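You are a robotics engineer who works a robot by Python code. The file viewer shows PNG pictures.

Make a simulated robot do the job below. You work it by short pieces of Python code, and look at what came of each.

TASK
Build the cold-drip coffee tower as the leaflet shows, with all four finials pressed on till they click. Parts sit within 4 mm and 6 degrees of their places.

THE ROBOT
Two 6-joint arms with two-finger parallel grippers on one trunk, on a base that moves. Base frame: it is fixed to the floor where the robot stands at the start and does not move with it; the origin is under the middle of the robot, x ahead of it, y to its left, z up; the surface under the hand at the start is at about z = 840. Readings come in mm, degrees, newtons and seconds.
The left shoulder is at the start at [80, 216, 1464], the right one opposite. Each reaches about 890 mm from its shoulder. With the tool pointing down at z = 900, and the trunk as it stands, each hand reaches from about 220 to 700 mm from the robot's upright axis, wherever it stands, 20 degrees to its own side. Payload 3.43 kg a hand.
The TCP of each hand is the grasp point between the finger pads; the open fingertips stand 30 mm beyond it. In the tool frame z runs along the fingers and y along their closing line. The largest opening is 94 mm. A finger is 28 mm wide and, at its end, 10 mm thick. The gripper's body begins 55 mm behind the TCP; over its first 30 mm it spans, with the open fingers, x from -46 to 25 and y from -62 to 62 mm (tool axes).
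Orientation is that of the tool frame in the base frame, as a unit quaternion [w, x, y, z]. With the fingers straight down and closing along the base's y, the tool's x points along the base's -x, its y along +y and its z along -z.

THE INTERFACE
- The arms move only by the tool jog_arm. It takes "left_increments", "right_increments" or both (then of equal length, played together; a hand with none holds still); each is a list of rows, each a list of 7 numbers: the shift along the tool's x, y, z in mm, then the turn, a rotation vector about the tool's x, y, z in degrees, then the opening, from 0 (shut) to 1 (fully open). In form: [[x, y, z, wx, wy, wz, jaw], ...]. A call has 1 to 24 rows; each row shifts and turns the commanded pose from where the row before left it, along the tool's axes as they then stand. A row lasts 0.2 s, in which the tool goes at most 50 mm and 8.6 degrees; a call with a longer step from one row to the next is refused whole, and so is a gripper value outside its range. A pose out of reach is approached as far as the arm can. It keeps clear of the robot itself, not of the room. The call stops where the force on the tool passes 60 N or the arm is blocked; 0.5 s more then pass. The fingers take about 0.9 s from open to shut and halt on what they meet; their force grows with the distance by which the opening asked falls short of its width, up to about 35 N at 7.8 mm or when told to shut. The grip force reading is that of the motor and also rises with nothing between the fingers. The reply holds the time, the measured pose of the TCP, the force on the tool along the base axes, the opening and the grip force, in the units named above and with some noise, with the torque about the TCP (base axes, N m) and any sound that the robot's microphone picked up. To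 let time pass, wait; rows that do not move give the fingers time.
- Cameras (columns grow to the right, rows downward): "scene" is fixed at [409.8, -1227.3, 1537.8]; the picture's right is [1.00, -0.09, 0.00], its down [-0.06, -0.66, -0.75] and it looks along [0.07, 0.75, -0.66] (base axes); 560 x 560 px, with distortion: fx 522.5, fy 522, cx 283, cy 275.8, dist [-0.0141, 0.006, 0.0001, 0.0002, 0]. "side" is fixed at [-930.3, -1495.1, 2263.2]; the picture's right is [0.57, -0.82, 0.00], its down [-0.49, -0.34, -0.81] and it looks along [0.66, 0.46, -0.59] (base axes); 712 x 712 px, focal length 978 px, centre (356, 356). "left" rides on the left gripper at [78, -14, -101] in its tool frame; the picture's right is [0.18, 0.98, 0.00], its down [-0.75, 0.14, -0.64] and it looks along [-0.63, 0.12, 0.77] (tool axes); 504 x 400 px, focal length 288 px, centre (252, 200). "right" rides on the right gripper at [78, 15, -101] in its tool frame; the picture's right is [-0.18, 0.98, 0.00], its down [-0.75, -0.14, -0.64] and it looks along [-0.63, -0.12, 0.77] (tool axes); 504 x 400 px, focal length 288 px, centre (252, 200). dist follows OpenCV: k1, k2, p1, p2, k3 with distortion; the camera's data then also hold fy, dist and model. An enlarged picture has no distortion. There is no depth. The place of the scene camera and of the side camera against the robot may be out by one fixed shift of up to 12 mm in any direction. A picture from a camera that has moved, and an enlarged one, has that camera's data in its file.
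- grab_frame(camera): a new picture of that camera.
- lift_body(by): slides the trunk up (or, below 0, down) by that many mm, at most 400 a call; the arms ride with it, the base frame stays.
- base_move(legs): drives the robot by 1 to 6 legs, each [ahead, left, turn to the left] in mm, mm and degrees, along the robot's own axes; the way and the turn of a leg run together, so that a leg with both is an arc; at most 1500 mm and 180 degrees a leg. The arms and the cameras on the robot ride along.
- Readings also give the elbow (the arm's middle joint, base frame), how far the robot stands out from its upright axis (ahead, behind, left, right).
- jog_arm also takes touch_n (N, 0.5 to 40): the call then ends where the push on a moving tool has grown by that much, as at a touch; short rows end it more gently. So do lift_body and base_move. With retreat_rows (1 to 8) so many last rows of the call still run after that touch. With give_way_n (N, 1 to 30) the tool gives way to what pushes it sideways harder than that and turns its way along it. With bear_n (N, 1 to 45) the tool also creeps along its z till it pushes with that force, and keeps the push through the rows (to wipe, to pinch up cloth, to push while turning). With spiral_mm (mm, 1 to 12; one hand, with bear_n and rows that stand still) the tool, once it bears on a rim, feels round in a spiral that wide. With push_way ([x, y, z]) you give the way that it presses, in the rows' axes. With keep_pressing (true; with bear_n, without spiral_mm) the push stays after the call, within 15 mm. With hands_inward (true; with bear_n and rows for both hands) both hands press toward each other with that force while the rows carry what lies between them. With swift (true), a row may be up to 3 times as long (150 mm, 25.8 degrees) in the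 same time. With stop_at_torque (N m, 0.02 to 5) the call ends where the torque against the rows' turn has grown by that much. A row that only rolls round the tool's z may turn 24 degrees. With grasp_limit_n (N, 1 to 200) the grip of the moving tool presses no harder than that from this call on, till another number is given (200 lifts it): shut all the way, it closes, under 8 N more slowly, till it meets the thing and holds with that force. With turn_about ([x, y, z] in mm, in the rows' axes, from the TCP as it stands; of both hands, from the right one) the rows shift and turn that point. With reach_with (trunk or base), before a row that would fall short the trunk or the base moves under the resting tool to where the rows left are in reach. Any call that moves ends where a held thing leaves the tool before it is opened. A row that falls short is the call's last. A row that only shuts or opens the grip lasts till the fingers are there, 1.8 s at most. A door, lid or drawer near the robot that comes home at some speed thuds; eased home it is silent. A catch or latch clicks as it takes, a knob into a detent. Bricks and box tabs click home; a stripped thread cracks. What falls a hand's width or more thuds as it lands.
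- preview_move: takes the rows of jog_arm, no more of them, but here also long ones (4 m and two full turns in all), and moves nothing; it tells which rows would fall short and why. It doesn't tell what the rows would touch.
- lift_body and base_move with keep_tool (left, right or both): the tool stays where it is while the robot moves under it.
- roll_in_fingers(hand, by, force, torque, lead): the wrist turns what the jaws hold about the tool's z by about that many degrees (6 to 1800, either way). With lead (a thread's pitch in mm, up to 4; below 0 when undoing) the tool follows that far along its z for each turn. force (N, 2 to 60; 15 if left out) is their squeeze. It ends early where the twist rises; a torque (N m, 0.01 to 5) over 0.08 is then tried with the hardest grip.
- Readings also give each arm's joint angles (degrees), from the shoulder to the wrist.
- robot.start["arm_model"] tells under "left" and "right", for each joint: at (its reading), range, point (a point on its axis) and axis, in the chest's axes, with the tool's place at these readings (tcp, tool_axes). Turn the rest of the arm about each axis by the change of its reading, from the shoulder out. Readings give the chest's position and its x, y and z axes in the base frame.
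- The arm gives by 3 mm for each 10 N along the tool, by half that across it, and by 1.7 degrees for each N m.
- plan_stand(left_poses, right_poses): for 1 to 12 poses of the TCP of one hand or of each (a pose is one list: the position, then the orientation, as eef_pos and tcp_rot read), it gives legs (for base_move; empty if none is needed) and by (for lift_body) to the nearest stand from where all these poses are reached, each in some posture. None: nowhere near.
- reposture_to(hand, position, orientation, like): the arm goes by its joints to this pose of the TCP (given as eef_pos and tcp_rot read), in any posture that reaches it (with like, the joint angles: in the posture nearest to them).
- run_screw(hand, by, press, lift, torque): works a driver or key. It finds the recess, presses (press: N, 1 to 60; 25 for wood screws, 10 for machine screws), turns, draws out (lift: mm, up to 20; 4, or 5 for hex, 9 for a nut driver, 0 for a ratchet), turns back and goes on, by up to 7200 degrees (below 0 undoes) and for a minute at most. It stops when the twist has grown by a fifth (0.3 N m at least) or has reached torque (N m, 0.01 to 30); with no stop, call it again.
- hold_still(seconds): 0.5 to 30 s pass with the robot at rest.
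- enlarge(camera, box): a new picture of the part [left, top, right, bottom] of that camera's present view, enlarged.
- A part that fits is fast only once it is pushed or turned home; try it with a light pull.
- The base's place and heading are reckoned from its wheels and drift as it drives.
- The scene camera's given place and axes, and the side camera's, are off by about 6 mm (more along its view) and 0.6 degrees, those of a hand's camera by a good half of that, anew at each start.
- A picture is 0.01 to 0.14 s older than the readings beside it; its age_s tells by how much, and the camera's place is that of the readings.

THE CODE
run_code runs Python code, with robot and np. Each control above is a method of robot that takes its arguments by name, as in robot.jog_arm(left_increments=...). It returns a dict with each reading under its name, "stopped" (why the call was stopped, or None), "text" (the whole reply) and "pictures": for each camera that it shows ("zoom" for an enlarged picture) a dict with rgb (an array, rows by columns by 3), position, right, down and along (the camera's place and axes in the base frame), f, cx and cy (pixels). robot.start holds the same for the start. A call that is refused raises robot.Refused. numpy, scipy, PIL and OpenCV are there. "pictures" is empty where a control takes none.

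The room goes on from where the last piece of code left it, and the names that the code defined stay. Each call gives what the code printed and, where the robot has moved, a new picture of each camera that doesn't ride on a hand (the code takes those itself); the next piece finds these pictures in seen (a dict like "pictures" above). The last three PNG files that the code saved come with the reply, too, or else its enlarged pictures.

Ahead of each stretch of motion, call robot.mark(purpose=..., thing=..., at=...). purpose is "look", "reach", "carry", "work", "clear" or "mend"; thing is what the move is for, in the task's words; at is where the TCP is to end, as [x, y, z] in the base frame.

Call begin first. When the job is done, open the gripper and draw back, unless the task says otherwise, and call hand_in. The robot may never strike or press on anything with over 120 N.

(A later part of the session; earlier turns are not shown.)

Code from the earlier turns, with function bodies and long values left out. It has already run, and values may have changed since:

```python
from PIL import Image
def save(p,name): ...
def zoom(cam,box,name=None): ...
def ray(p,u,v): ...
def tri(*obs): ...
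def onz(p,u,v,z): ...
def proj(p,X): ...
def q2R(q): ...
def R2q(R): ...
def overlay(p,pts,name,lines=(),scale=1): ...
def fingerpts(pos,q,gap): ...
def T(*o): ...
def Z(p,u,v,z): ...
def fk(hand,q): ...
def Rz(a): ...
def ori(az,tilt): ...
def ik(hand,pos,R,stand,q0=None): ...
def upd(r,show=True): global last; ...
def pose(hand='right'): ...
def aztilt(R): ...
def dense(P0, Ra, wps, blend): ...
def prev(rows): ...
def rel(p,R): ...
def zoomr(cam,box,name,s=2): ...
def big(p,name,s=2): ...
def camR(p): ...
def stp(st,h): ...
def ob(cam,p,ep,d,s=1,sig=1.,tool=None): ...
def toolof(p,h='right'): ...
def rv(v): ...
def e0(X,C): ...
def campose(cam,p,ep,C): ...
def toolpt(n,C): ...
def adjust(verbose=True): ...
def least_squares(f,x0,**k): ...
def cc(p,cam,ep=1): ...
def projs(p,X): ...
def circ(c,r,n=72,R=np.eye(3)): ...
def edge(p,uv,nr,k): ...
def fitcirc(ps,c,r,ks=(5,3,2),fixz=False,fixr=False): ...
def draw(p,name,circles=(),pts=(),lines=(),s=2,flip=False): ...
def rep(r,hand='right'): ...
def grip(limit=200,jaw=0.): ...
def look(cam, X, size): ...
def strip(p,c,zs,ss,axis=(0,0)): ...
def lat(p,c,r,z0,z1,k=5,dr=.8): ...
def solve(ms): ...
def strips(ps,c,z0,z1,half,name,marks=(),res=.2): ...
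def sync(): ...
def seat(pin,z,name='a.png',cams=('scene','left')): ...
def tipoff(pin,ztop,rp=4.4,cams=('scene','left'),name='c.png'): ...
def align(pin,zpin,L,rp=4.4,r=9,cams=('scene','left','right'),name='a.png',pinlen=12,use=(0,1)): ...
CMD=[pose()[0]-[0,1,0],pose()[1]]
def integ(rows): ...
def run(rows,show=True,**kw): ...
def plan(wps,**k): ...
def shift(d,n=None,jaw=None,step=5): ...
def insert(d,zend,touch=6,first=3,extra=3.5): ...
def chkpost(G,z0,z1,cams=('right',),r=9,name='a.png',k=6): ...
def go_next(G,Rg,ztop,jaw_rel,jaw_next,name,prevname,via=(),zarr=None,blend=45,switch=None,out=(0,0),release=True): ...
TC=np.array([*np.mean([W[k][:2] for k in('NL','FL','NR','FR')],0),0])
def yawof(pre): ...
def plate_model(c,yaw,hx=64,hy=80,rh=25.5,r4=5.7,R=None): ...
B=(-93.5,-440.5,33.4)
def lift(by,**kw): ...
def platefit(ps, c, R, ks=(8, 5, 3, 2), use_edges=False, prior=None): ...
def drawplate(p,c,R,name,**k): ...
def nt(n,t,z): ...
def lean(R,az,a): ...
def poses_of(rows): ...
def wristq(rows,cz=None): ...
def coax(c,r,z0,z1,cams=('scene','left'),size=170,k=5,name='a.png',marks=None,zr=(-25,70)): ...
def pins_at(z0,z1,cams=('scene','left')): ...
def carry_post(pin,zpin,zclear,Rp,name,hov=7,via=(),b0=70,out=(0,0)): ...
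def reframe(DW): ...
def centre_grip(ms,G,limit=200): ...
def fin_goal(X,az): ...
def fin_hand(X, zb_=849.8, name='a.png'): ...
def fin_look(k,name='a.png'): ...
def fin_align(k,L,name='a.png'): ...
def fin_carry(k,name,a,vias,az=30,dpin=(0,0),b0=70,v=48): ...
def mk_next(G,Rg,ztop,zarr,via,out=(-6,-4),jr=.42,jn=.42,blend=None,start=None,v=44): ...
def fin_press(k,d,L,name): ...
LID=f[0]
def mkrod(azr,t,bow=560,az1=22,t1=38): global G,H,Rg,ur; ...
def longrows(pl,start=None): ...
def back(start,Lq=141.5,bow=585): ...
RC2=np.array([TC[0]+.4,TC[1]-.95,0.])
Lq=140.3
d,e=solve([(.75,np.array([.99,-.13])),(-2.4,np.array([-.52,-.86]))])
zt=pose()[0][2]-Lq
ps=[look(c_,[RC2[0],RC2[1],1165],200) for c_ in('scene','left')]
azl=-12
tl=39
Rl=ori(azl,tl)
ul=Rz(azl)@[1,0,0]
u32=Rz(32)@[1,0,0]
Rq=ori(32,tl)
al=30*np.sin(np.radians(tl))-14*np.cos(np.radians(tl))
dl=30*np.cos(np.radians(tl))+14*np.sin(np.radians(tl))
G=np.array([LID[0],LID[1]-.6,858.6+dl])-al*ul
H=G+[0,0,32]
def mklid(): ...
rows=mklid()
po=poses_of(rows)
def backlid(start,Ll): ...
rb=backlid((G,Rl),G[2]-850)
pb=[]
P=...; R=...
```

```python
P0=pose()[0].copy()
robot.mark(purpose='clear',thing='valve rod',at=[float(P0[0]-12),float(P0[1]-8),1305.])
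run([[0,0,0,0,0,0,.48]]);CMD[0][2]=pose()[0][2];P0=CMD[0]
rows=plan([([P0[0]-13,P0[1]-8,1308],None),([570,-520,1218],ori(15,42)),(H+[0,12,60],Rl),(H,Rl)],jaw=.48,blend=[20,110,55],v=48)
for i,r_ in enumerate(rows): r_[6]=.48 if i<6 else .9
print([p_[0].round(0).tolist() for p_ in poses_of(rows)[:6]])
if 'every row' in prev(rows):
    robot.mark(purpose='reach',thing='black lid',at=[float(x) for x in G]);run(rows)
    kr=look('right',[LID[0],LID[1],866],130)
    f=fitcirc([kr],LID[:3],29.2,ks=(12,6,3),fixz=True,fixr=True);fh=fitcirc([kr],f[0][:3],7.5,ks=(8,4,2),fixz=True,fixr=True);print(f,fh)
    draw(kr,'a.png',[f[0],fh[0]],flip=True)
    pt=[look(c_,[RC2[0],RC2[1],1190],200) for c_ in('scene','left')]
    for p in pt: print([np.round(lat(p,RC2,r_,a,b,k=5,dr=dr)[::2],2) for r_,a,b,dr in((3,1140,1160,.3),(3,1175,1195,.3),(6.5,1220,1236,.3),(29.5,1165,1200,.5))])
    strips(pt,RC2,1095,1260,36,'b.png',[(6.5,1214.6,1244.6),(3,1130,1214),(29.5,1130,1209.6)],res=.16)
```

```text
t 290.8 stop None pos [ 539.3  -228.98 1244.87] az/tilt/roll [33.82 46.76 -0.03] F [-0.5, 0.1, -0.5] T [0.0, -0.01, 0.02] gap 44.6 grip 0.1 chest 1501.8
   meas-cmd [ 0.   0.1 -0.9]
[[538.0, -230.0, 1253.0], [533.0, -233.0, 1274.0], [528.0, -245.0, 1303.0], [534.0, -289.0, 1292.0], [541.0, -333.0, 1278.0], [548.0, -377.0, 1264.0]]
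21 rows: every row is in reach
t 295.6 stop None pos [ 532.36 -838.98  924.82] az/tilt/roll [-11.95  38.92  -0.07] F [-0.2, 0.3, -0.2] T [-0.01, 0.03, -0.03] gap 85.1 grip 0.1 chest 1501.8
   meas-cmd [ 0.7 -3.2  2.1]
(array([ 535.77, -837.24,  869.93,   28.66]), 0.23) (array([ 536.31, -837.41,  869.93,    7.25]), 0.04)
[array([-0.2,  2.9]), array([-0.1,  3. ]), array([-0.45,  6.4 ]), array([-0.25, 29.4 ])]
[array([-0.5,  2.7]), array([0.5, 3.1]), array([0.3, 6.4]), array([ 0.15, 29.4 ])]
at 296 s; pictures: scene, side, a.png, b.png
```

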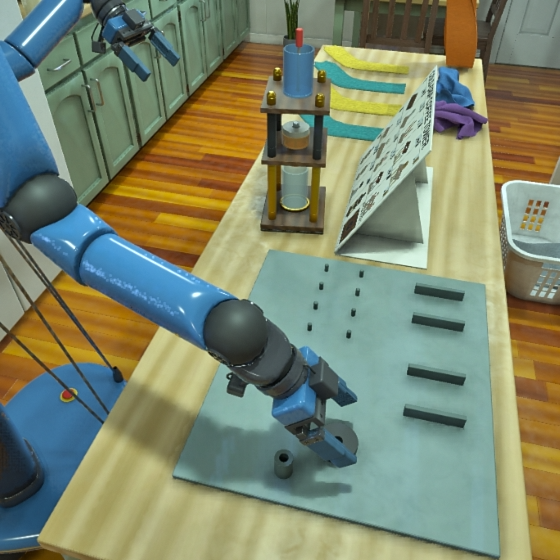

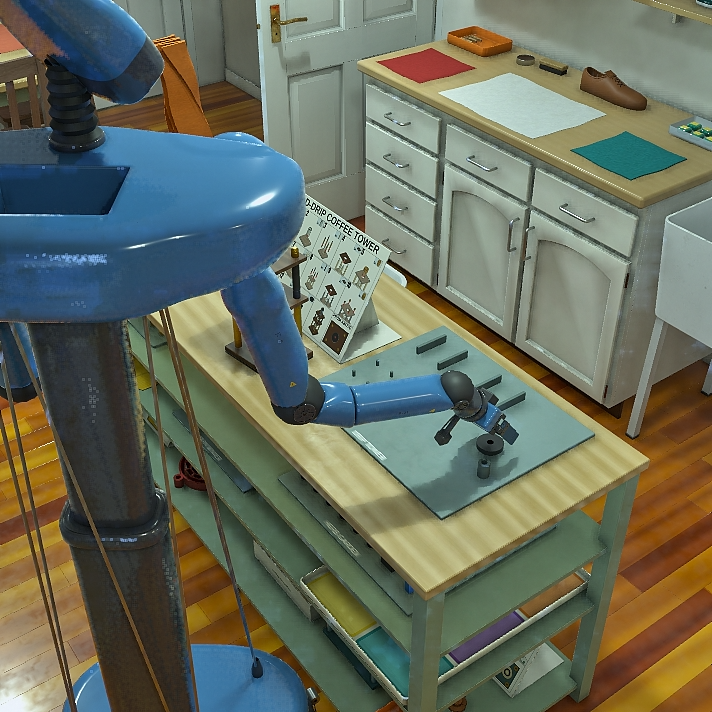

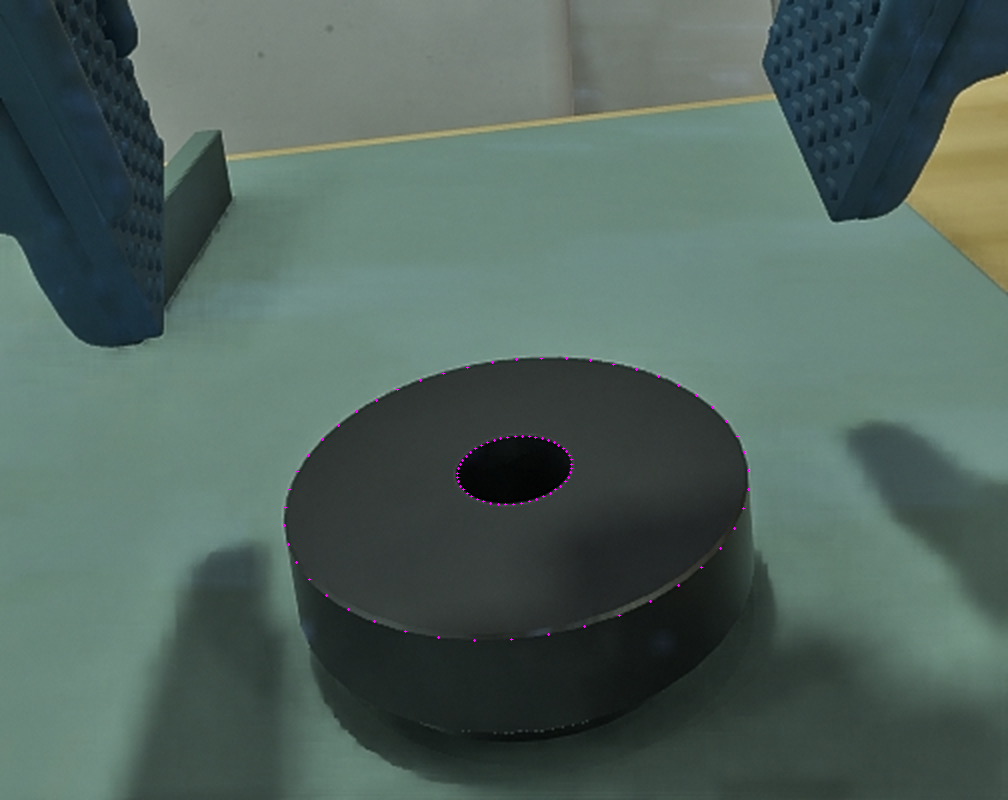

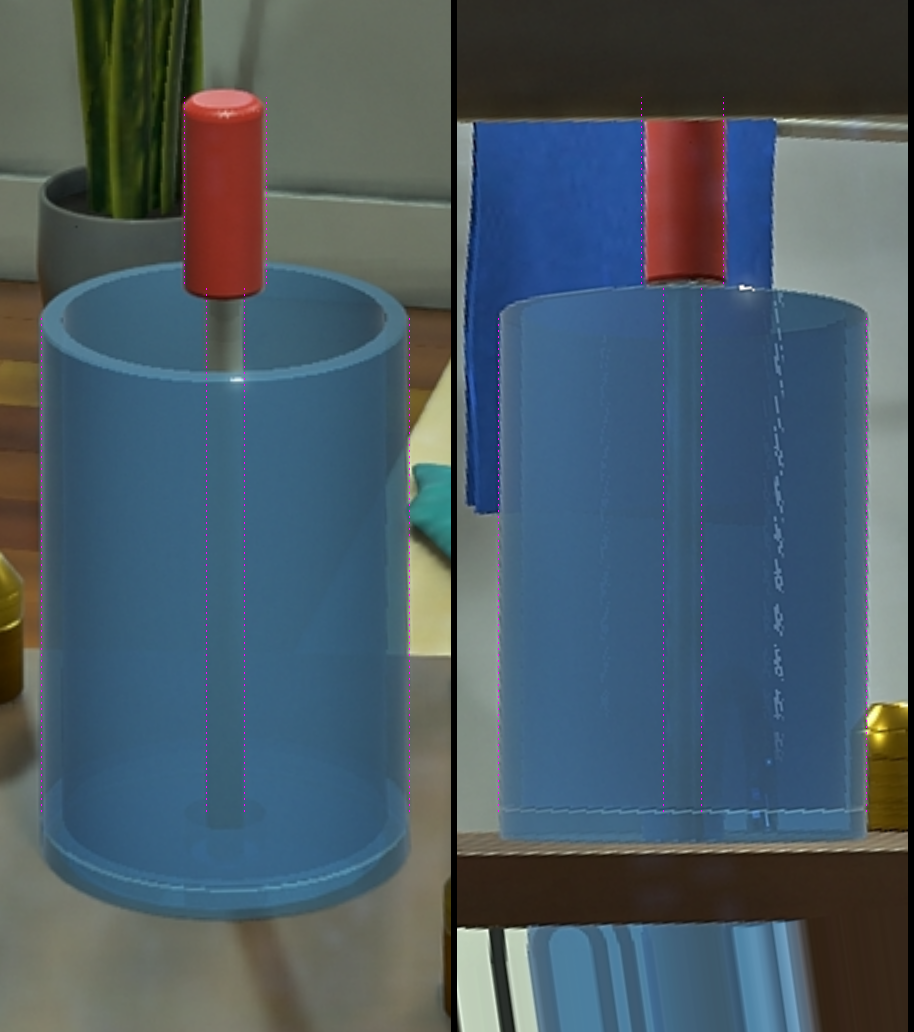

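```python
c=f[0][:3];cam=kr['position'];c2=cam+(c-cam)*29.3/f[0][3];print('scaled',c2.round(1))
G=np.array([539.0,-837.6,858.6+dl-.6])-al*ul
run(plan([(G,Rl)],jaw=.85,v=18))
kr=look('right',[LID[0],LID[1],866],130);ks_=look('scene',[LID[0],LID[1],866],130);kd=look('side',[LID[0],LID[1],866],130)
P,R_=pose()
f=fitcirc([kr],[539,-837.6,869.5],29.3,ks=(12,6,3),fixz=True);c=f[0][:3];cam=kr['position'];c2=cam+(c-cam)*29.3/f[0][3];print(f,'scaled',c2.round(1),'in hand',(Rz(-azl)@(c2-P)).round(1))
strips([ks_,kd,kr],np.array([539,-837.6,0]),830,915,50,'a.png',[(29.3,858,870)],res=.2)
draw(kr,'b.png',[f[0]],flip=True)
```

```text
scaled [ 538.4 -838.1  868.1]
t 296.7 stop None pos [ 531.62 -837.95  889.9 ] az/tilt/roll [-12.02  39.08  -0.15] F [-0.9, -0.8, 0.4] T [-0.02, 0.0, -0.01] gap 79.5 grip 0.1 chest 1501.8
   meas-cmd [ 0.4 -2.  -0.2]
(array([ 534.92, -836.98,  869.5 ,   28.49]), 0.38) scaled [ 538.3 -838.1  868.2] in hand [  6.6   1.3 -21.7]
at 297 s; pictures: scene, side, a.png, b.png
```

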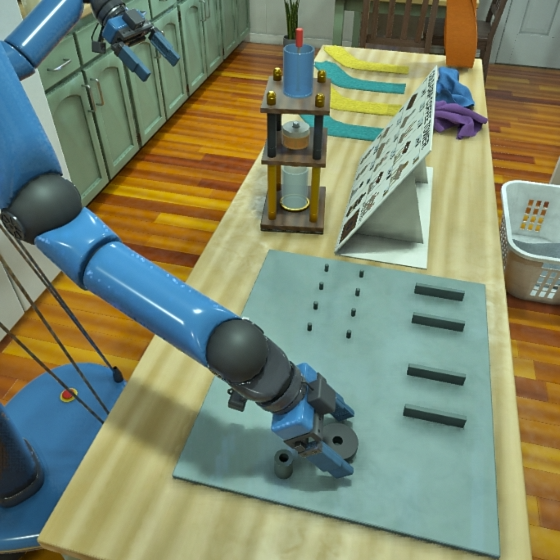

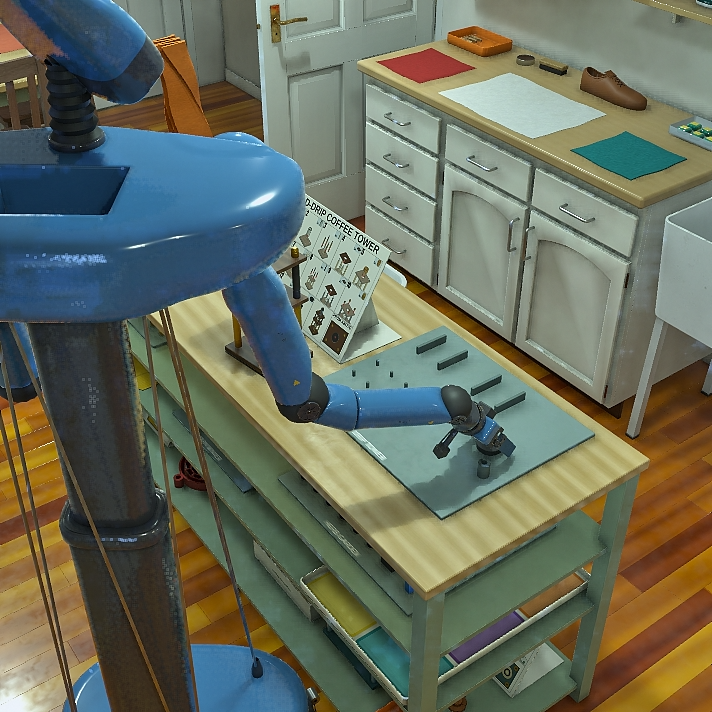

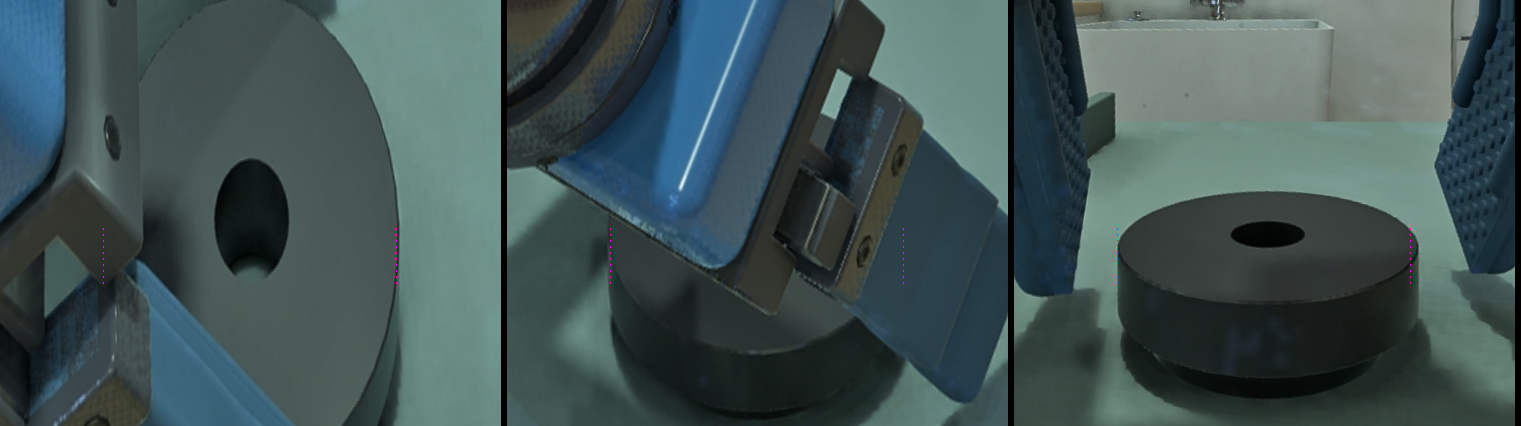

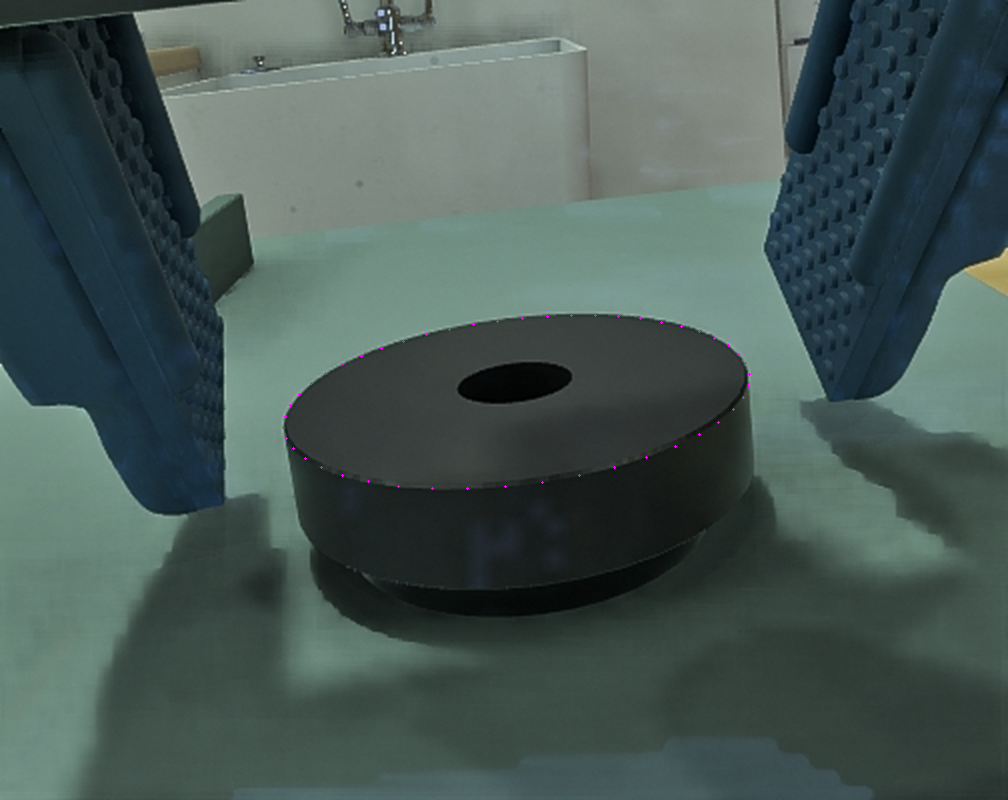

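```python
r=run(shift(Rz(azl)@[-.8,1.2,0],n=1,jaw=.75)+[[0,0,0,0,0,0,0.]],grasp_limit_n=200)
kr=look('right',[LID[0],LID[1],866],110);P,R_=pose()
f=fitcirc([kr],[535,-837,869.5],28.5,ks=(12,6,3),fixz=True);c=f[0][:3];cam=kr['position'];c2=cam+(c-cam)*29.3/f[0][3];print(f,'scaled',c2.round(1),'in hand',(Rz(-azl)@(c2-P)).round(1))
draw(kr,'b.png',[f[0]],flip=True);KR0=robot.grab_frame(camera='right')['pictures']['right']['rgb'].copy();Z0=zoom('right',[150,100,380,282])['rgb'].copy()
```

```text
t 297.9 stop None pos [ 531.52 -834.9   889.65] az/tilt/roll [-11.92  38.95  -0.15] F [0.5, 0.6, -0.6] T [0.01, 0.01, 0.02] gap 57.7 grip 34.9 chest 1501.8
   meas-cmd [ 0.8  0.2 -0.4]
(array([ 537.02, -836.25,  869.5 ,   28.86]), 0.35) scaled [ 538.9 -836.9  868.8] in hand [  7.6  -0.4 -20.9]
at 298 s; pictures: scene, side, b.png
```

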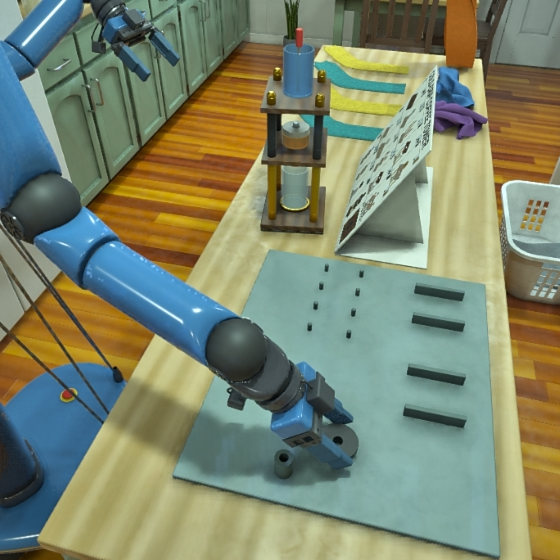

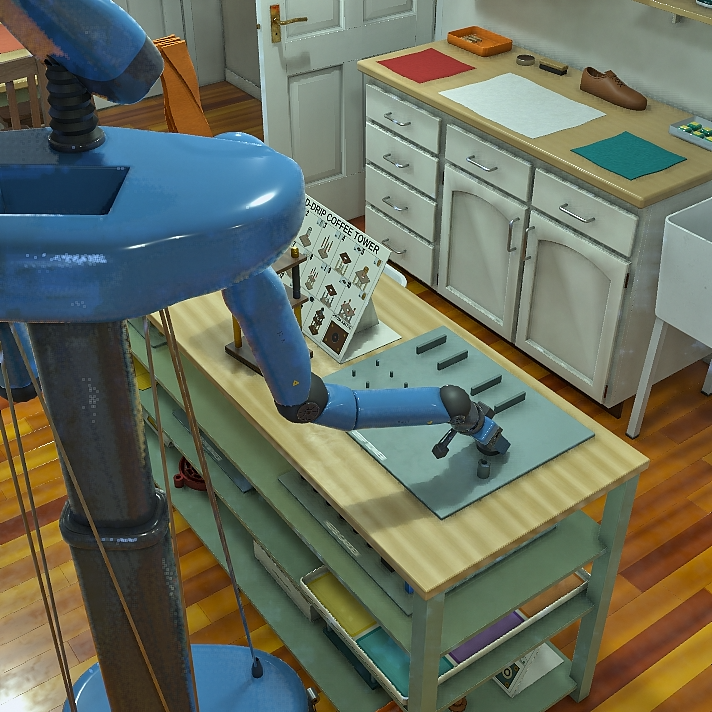

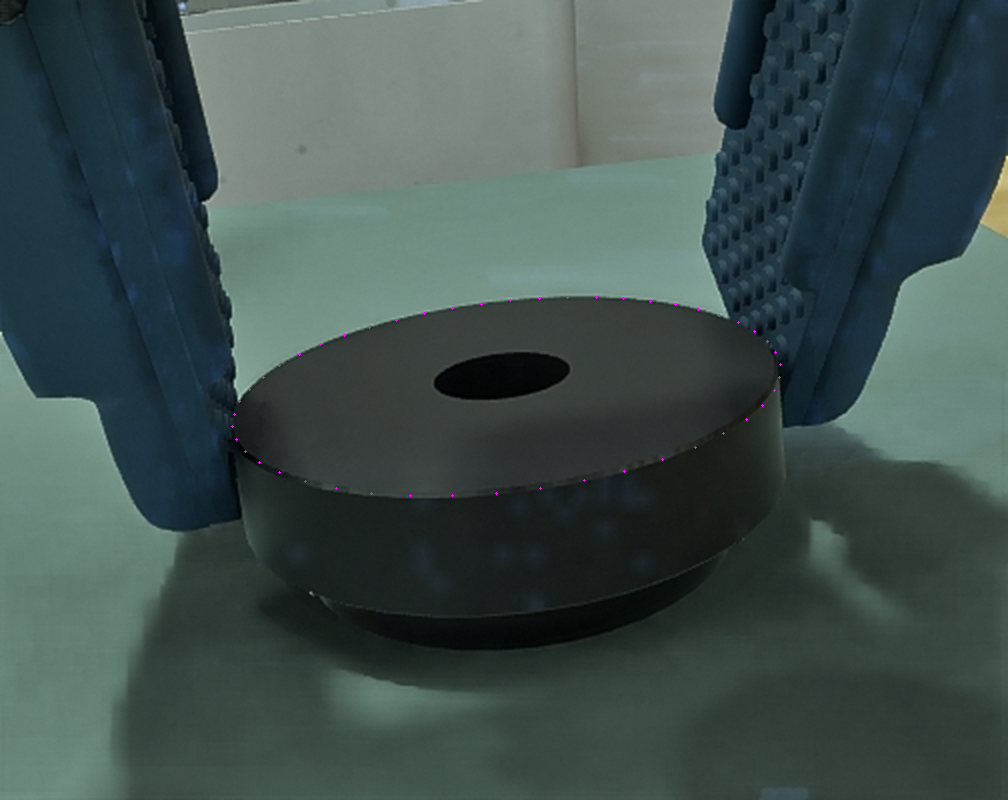

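```python
Ll=40.5;al=7.6;HC=RC2+[-.4,-.1,0]
tg=np.array([HC[0],HC[1],1244.8+7+Ll])-al*u32;P0=CMD[0]
rows=plan([(P0+[0,8,70],None),([580,-420,tg[2]+4],ori(22,tl)),(tg+[0,0,12],Rq),(tg,Rq)],jaw=0,blend=[55,120,12],v=45)
print([p_[0].round(0).tolist() for p_ in poses_of(rows)[-8:]],wristq(rows)[-10:])
if 'every row' in prev(rows):
    robot.mark(purpose='carry',thing='black lid',at=[float(tg[0]),float(tg[1]),float(1209.6-8+Ll)]);run(rows)
    zb_=pose()[0][2]-Ll;print('bottom',zb_)
    ps=[look(c_,[HC[0],HC[1],1250],130) for c_ in('scene','right')]
    for p in ps: print([np.round(lat(p,HC,r_,a,b,k=5,dr=dr)[::2],2) for r_,a,b,dr in((6.5,1218,1228,.3),(29.4,zb_+10,zb_+18,.8))],lat(p,HC,6.5,1218,1228)[1].round(2))
    strips(ps,HC,1190,1295,40,'a.png',[(6.5,1214.6,1244.6),(29.3,zb_+8,zb_+20),(29.5,1190,1209.6)],res=.14)
    Z1=zoom('right',[150,100,380,282])['rgb'];Image.fromarray(np.concatenate([Z0,Z1],1)[::-1,::-1]).save('b.png')
```

```text
[[572.0, -421.0, 1277.0], [569.0, -381.0, 1291.0], [563.0, -339.0, 1299.0], [555.0, -297.0, 1301.0], [549.0, -264.0, 1303.0], [544.0, -240.0, 1304.0], [541.0, -227.0, 1298.0], [541.0, -226.0, 1292.0]] [(-104, 0.0), (-107, 0.0), (-110, 0.0), (-111, 0.0), (-111, 0.0), (-110, 0.0), (-109, 0.0), (-108, 0.0), (-106, 0.0), (-105, 0.0)]
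22 rows: every row is in reach
t 302.6 stop None pos [ 542.15 -226.41 1293.27] az/tilt/roll [31.72 39.02 -0.07] F [-0.4, 0.3, -1.2] T [0.0, -0.01, 0.03] gap 57.7 grip 34.9 chest 1501.8
   meas-cmd [ 1.  -0.3  1. ]
bottom 1252.77
[array([0.1, 6.3]), array([ 2.3, 29.9])] [ 0.99 -0.13]
[array([2.45, 6.3 ]), array([ 1.1, 29.7])] [ 0.43 -0.9 ]
at 303 s; pictures: scene, side, a.png, b.png
```

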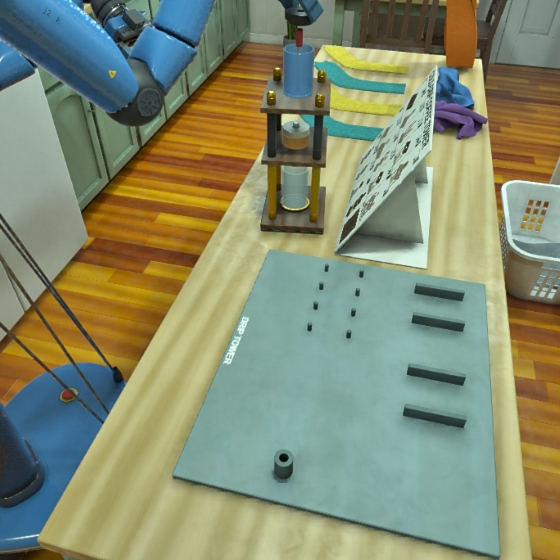

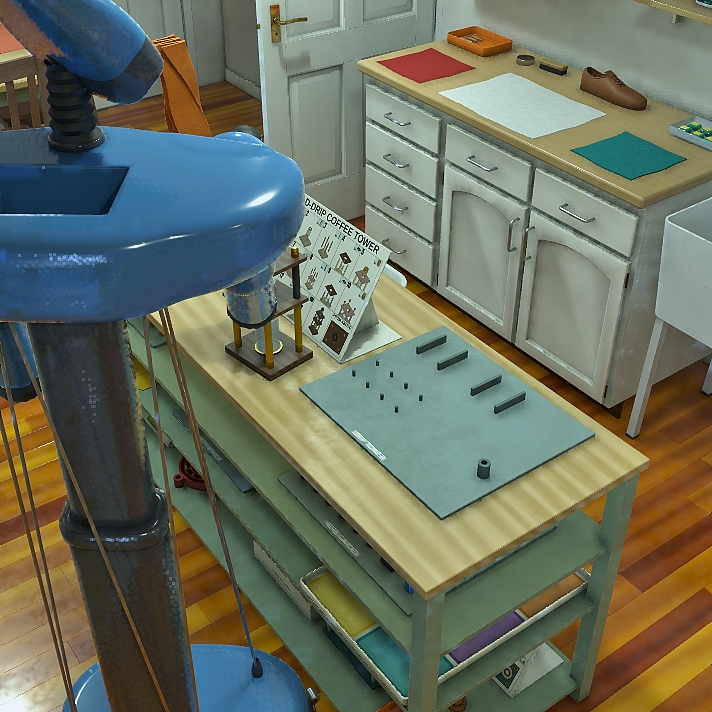

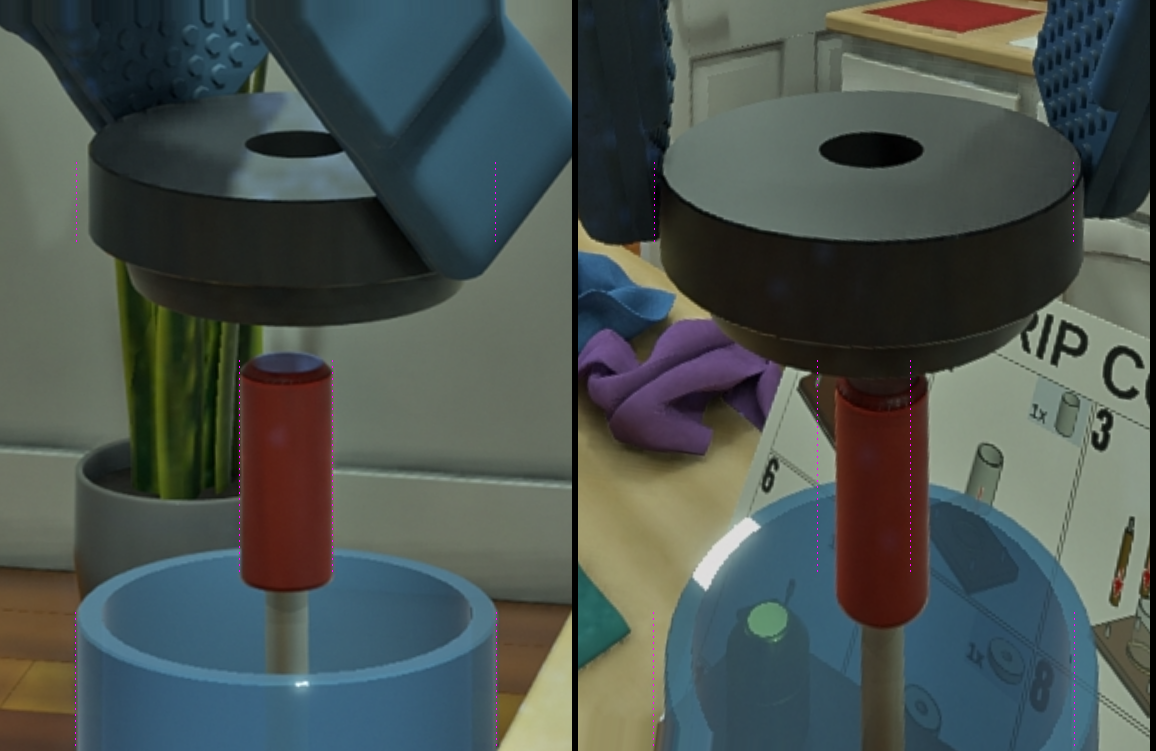

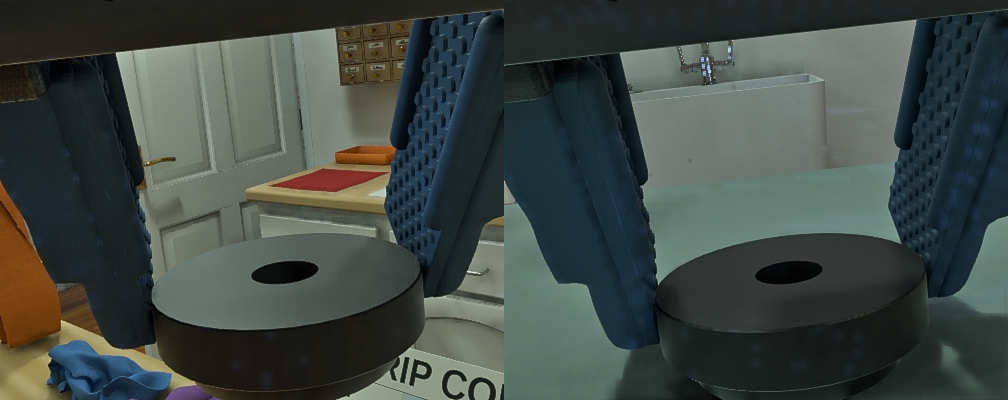

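```python
d,e=solve([(1.65,np.array([.99,-.13])),(-1.4,np.array([.43,-.9]))]);print(d)
dz=pose()[0][2]-(1214.5+Ll)
rows=shift([-d[0],-d[1],-3.5],n=2)+shift([-.3,-.4,-(dz-3.5)],step=4.5)
r=run(rows,touch_n=3.5);zb_=pose()[0][2]-Ll;print('bottom',zb_)
ps=[look(c_,[RC2[0],RC2[1],1215],130) for c_ in('scene','left','right')]
for p in ps: print([np.round(lat(p,RC2,r_,a,b,k=5,dr=dr)[::2],2) for r_,a,b,dr in((29.5,1180,1195,.5),(29.4,zb_+10,zb_+18,.5),(24.8,zb_+4,zb_+7,1))],lat(p,RC2,6.5,1218,1228)[1].round(2))
strips(ps,RC2,1175,1262,36,'a.png',[(6.5,1234,1244.6),(29.3,zb_+8,zb_+20),(29.5,1175,1209.6)],res=.16)
```

```text
[2.   2.51]
t 305.1 stop None pos [ 538.36 -229.17 1254.66] az/tilt/roll [31.71 38.99 -0.02] F [-0.4, 0.1, -0.1] T [0.01, 0.0, -0.03] gap 57.7 grip 34.5 chest 1501.8
   meas-cmd [-0.7 -0.   0.4]
bottom 1214.16
[array([-0.25, 29.4 ]), array([-2.1, 29.9]), array([-5. , 25.5])] [ 0.99 -0.13]
[array([ 0.15, 29.4 ]), array([ 2.8, 29.6]), array([ 2.95, 24.2 ])] [-0.52 -0.86]
[array([ 1.45, 30.  ]), array([ 2.6, 29.9]), array([-3.7, 25.7])] [ 0.43 -0.9 ]
at 305 s; pictures: scene, side, a.png
```

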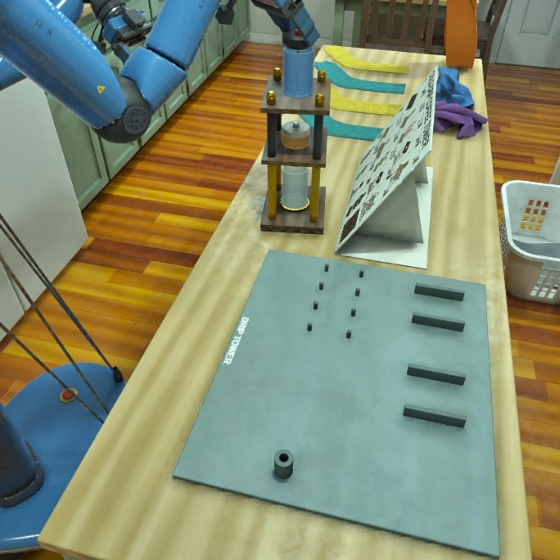

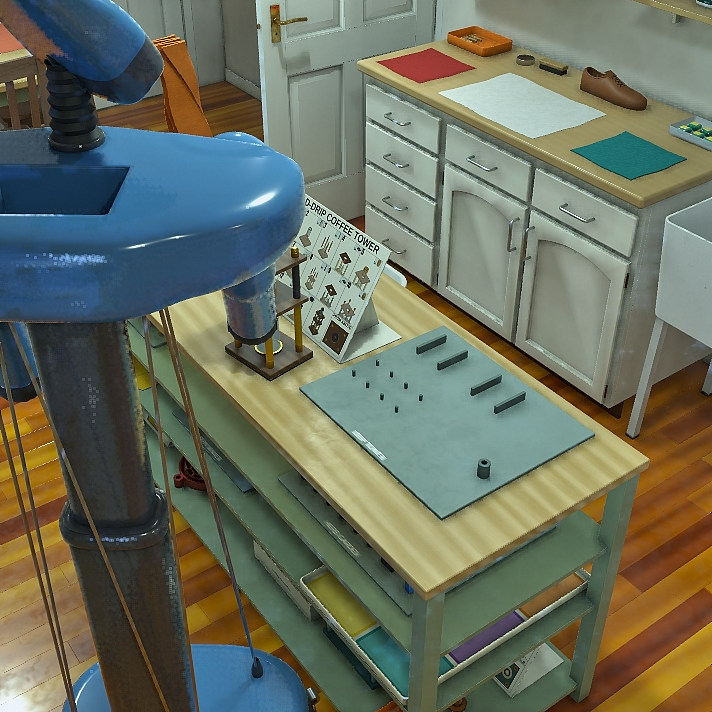

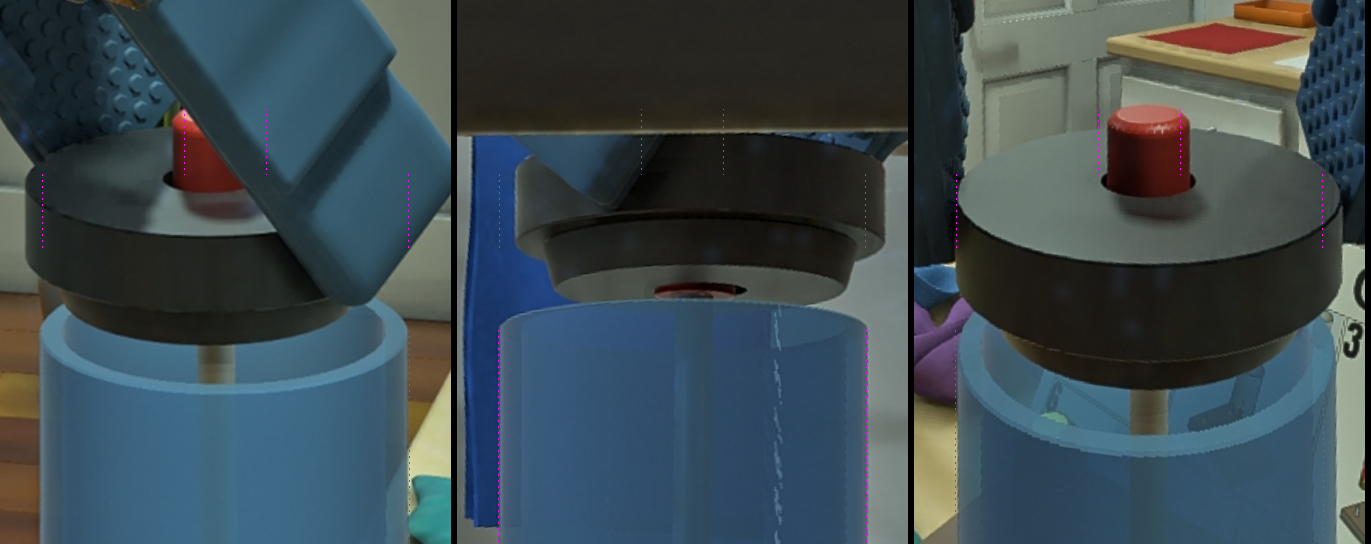

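```python
d=np.array([-2.3,-1.55])
r=insert(d,1209.6-8+Ll,touch=4,first=2.5,extra=2);zb_=pose()[0][2]-Ll;print('bottom',zb_)
ps=[look(c_,[RC2[0],RC2[1],1215],130) for c_ in('scene','left','right')]
for p in ps: print([np.round(lat(p,RC2,r_,a,b,k=5,dr=dr)[::2],2) for r_,a,b,dr in((29.5,1180,1195,.5),(29.4,zb_+10,zb_+18,.5))])
strips(ps,RC2,1175,1262,36,'a.png',[(6.5,1224,1244.6),(29.5,1175,1221.6)],res=.16)
```

```text
t 306.6 stop None pos [ 540.21 -226.61 1241.88] az/tilt/roll [31.85 39.08 -0.08] F [-0.2, -0.5, 2.7] T [-0.04, 0.07, -0.03] gap 57.7 grip 35.1 chest 1501.4
   meas-cmd [-1.   1.   2.1]
bottom 1201.38
[array([-0.5, 29.4]), array([-0.7, 29.4])]
[array([ 0.45, 29.4 ]), array([-0.1, 29.6])]
[array([ 1.2, 29.9]), array([ 0.8, 29.4])]
at 307 s; pictures: scene, side, a.png
```

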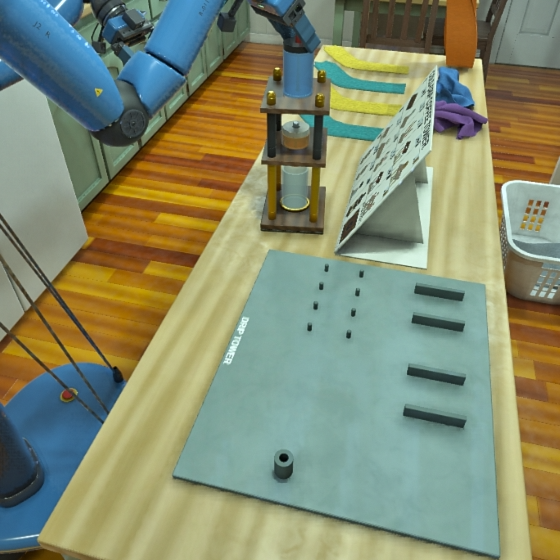

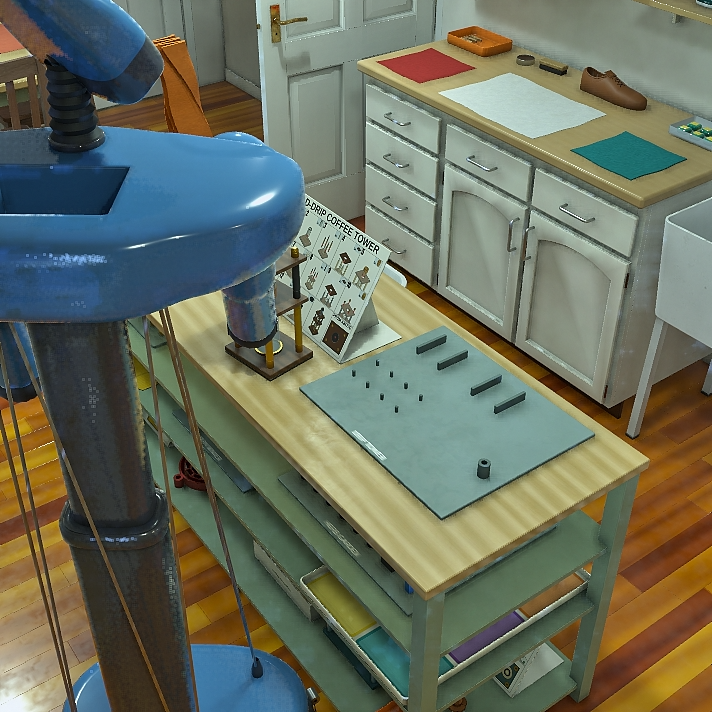

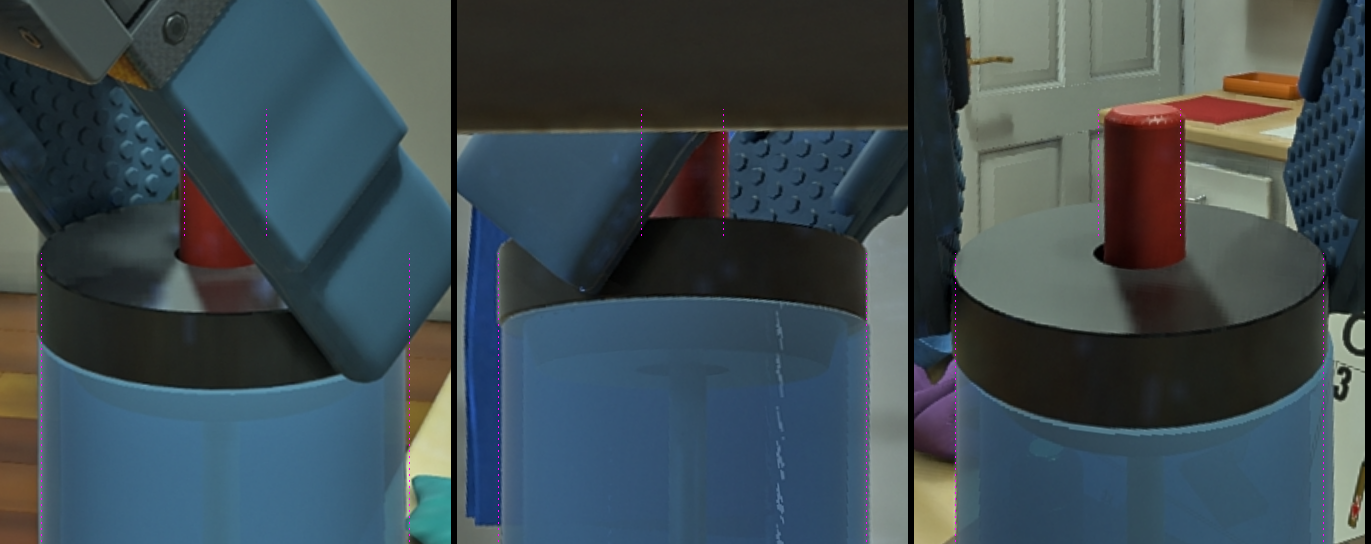

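```python
P0=pose()[0].copy();REST=np.array([470.,-440.,1240.])
robot.mark(purpose='clear',thing='black lid',at=[float(x) for x in REST])
run([[0,0,0,0,0,0,.9]]);CMD[0][2]=pose()[0][2];P0=CMD[0]
rows=plan([([P0[0]-28,P0[1]-17,1300],None),(REST,ori(25,39))],jaw=.9,blend=[22],v=38)
print([p_[0].round(0).tolist() for p_ in poses_of(rows)],wristq(rows))
if 'every row' in prev(rows): run(rows)
```

```text
t 307.4 stop None pos [ 539.92 -226.21 1239.78] az/tilt/roll [31.82 38.96 -0.08] F [-0.1, -0.1, -0.3] T [0.0, -0.02, 0.0] gap 84.7 grip 0.1 chest 1501.3
   meas-cmd [-1.   1.1 -0.5]
[[538.0, -229.0, 1246.0], [530.0, -234.0, 1263.0], [517.0, -243.0, 1289.0], [506.0, -273.0, 1291.0], [499.0, -306.0, 1281.0], [492.0, -339.0, 1271.0], [485.0, -372.0, 1261.0], [478.0, -401.0, 1252.0], [474.0, -422.0, 1245.0], [471.0, -435.0, 1241.0], [470.0, -440.0, 1240.0]] [(-99, 0.0), (-102, 0.0), (-108, 0.0), (-111, 0.0), (-112, 0.0), (-112, 0.0), (-112, 0.0), (-111, 0.0), (-111, 0.0), (-110, 0.0), (-110, 0.0)]
11 rows: every row is in reach
t 310.0 stop None pos [ 472.44 -440.85 1239.79] az/tilt/roll [25.09 39.06  0.01] F [0.0, 0.5, 0.3] T [0.0, -0.01, -0.01] gap 84.7 grip 0.1 chest 1501.3
   meas-cmd [ 2.4 -0.8 -0.2]
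at 310 s; pictures: scene, side
```

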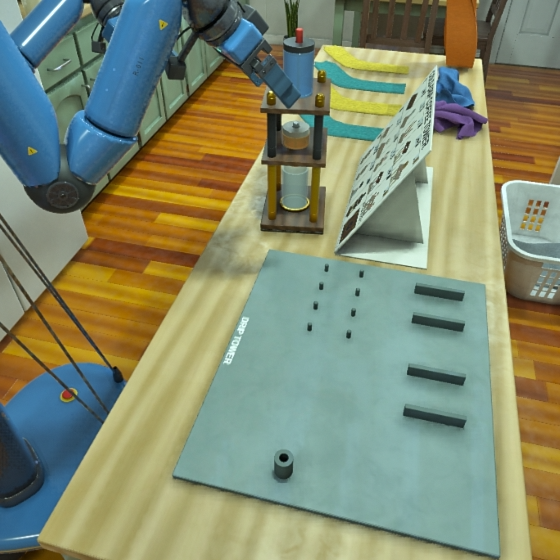

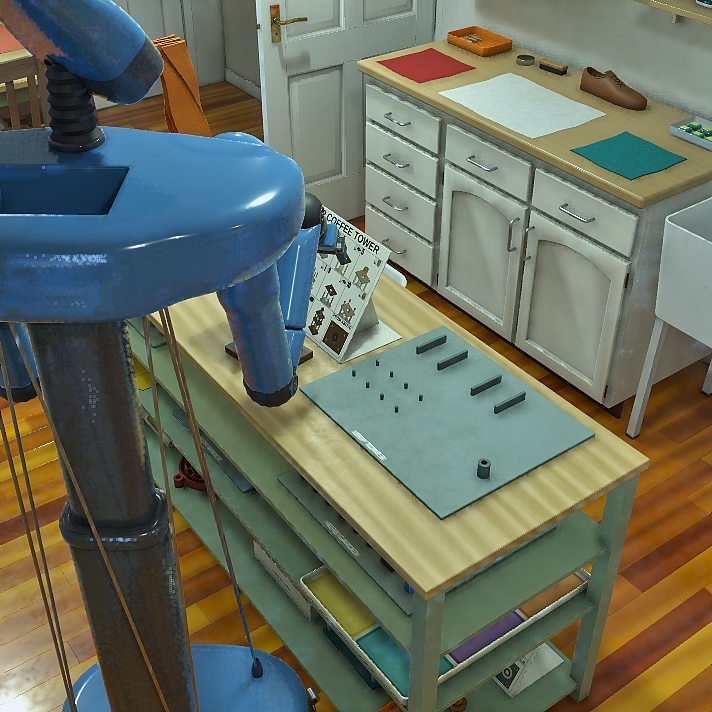

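```python
ks_=look('scene',[TC[0],TC[1],1050],480);kl=look('left',[TC[0],TC[1],1050],560)
Image.fromarray(ks_['rgb']).resize((1120,1120),Image.LANCZOS).save('a.png')
Image.fromarray(kl['rgb']).rotate(180).resize((1260,1000),Image.LANCZOS).save('b.png')
z=zoom('side',[290,225,400,365]);Image.fromarray(z['rgb']).resize((z['rgb'].shape[1]*3//2,z['rgb'].shape[0]*3//2),Image.LANCZOS).save('c.png')
```

```text
at 310 s; pictures: a.png, b.png, c.png
```

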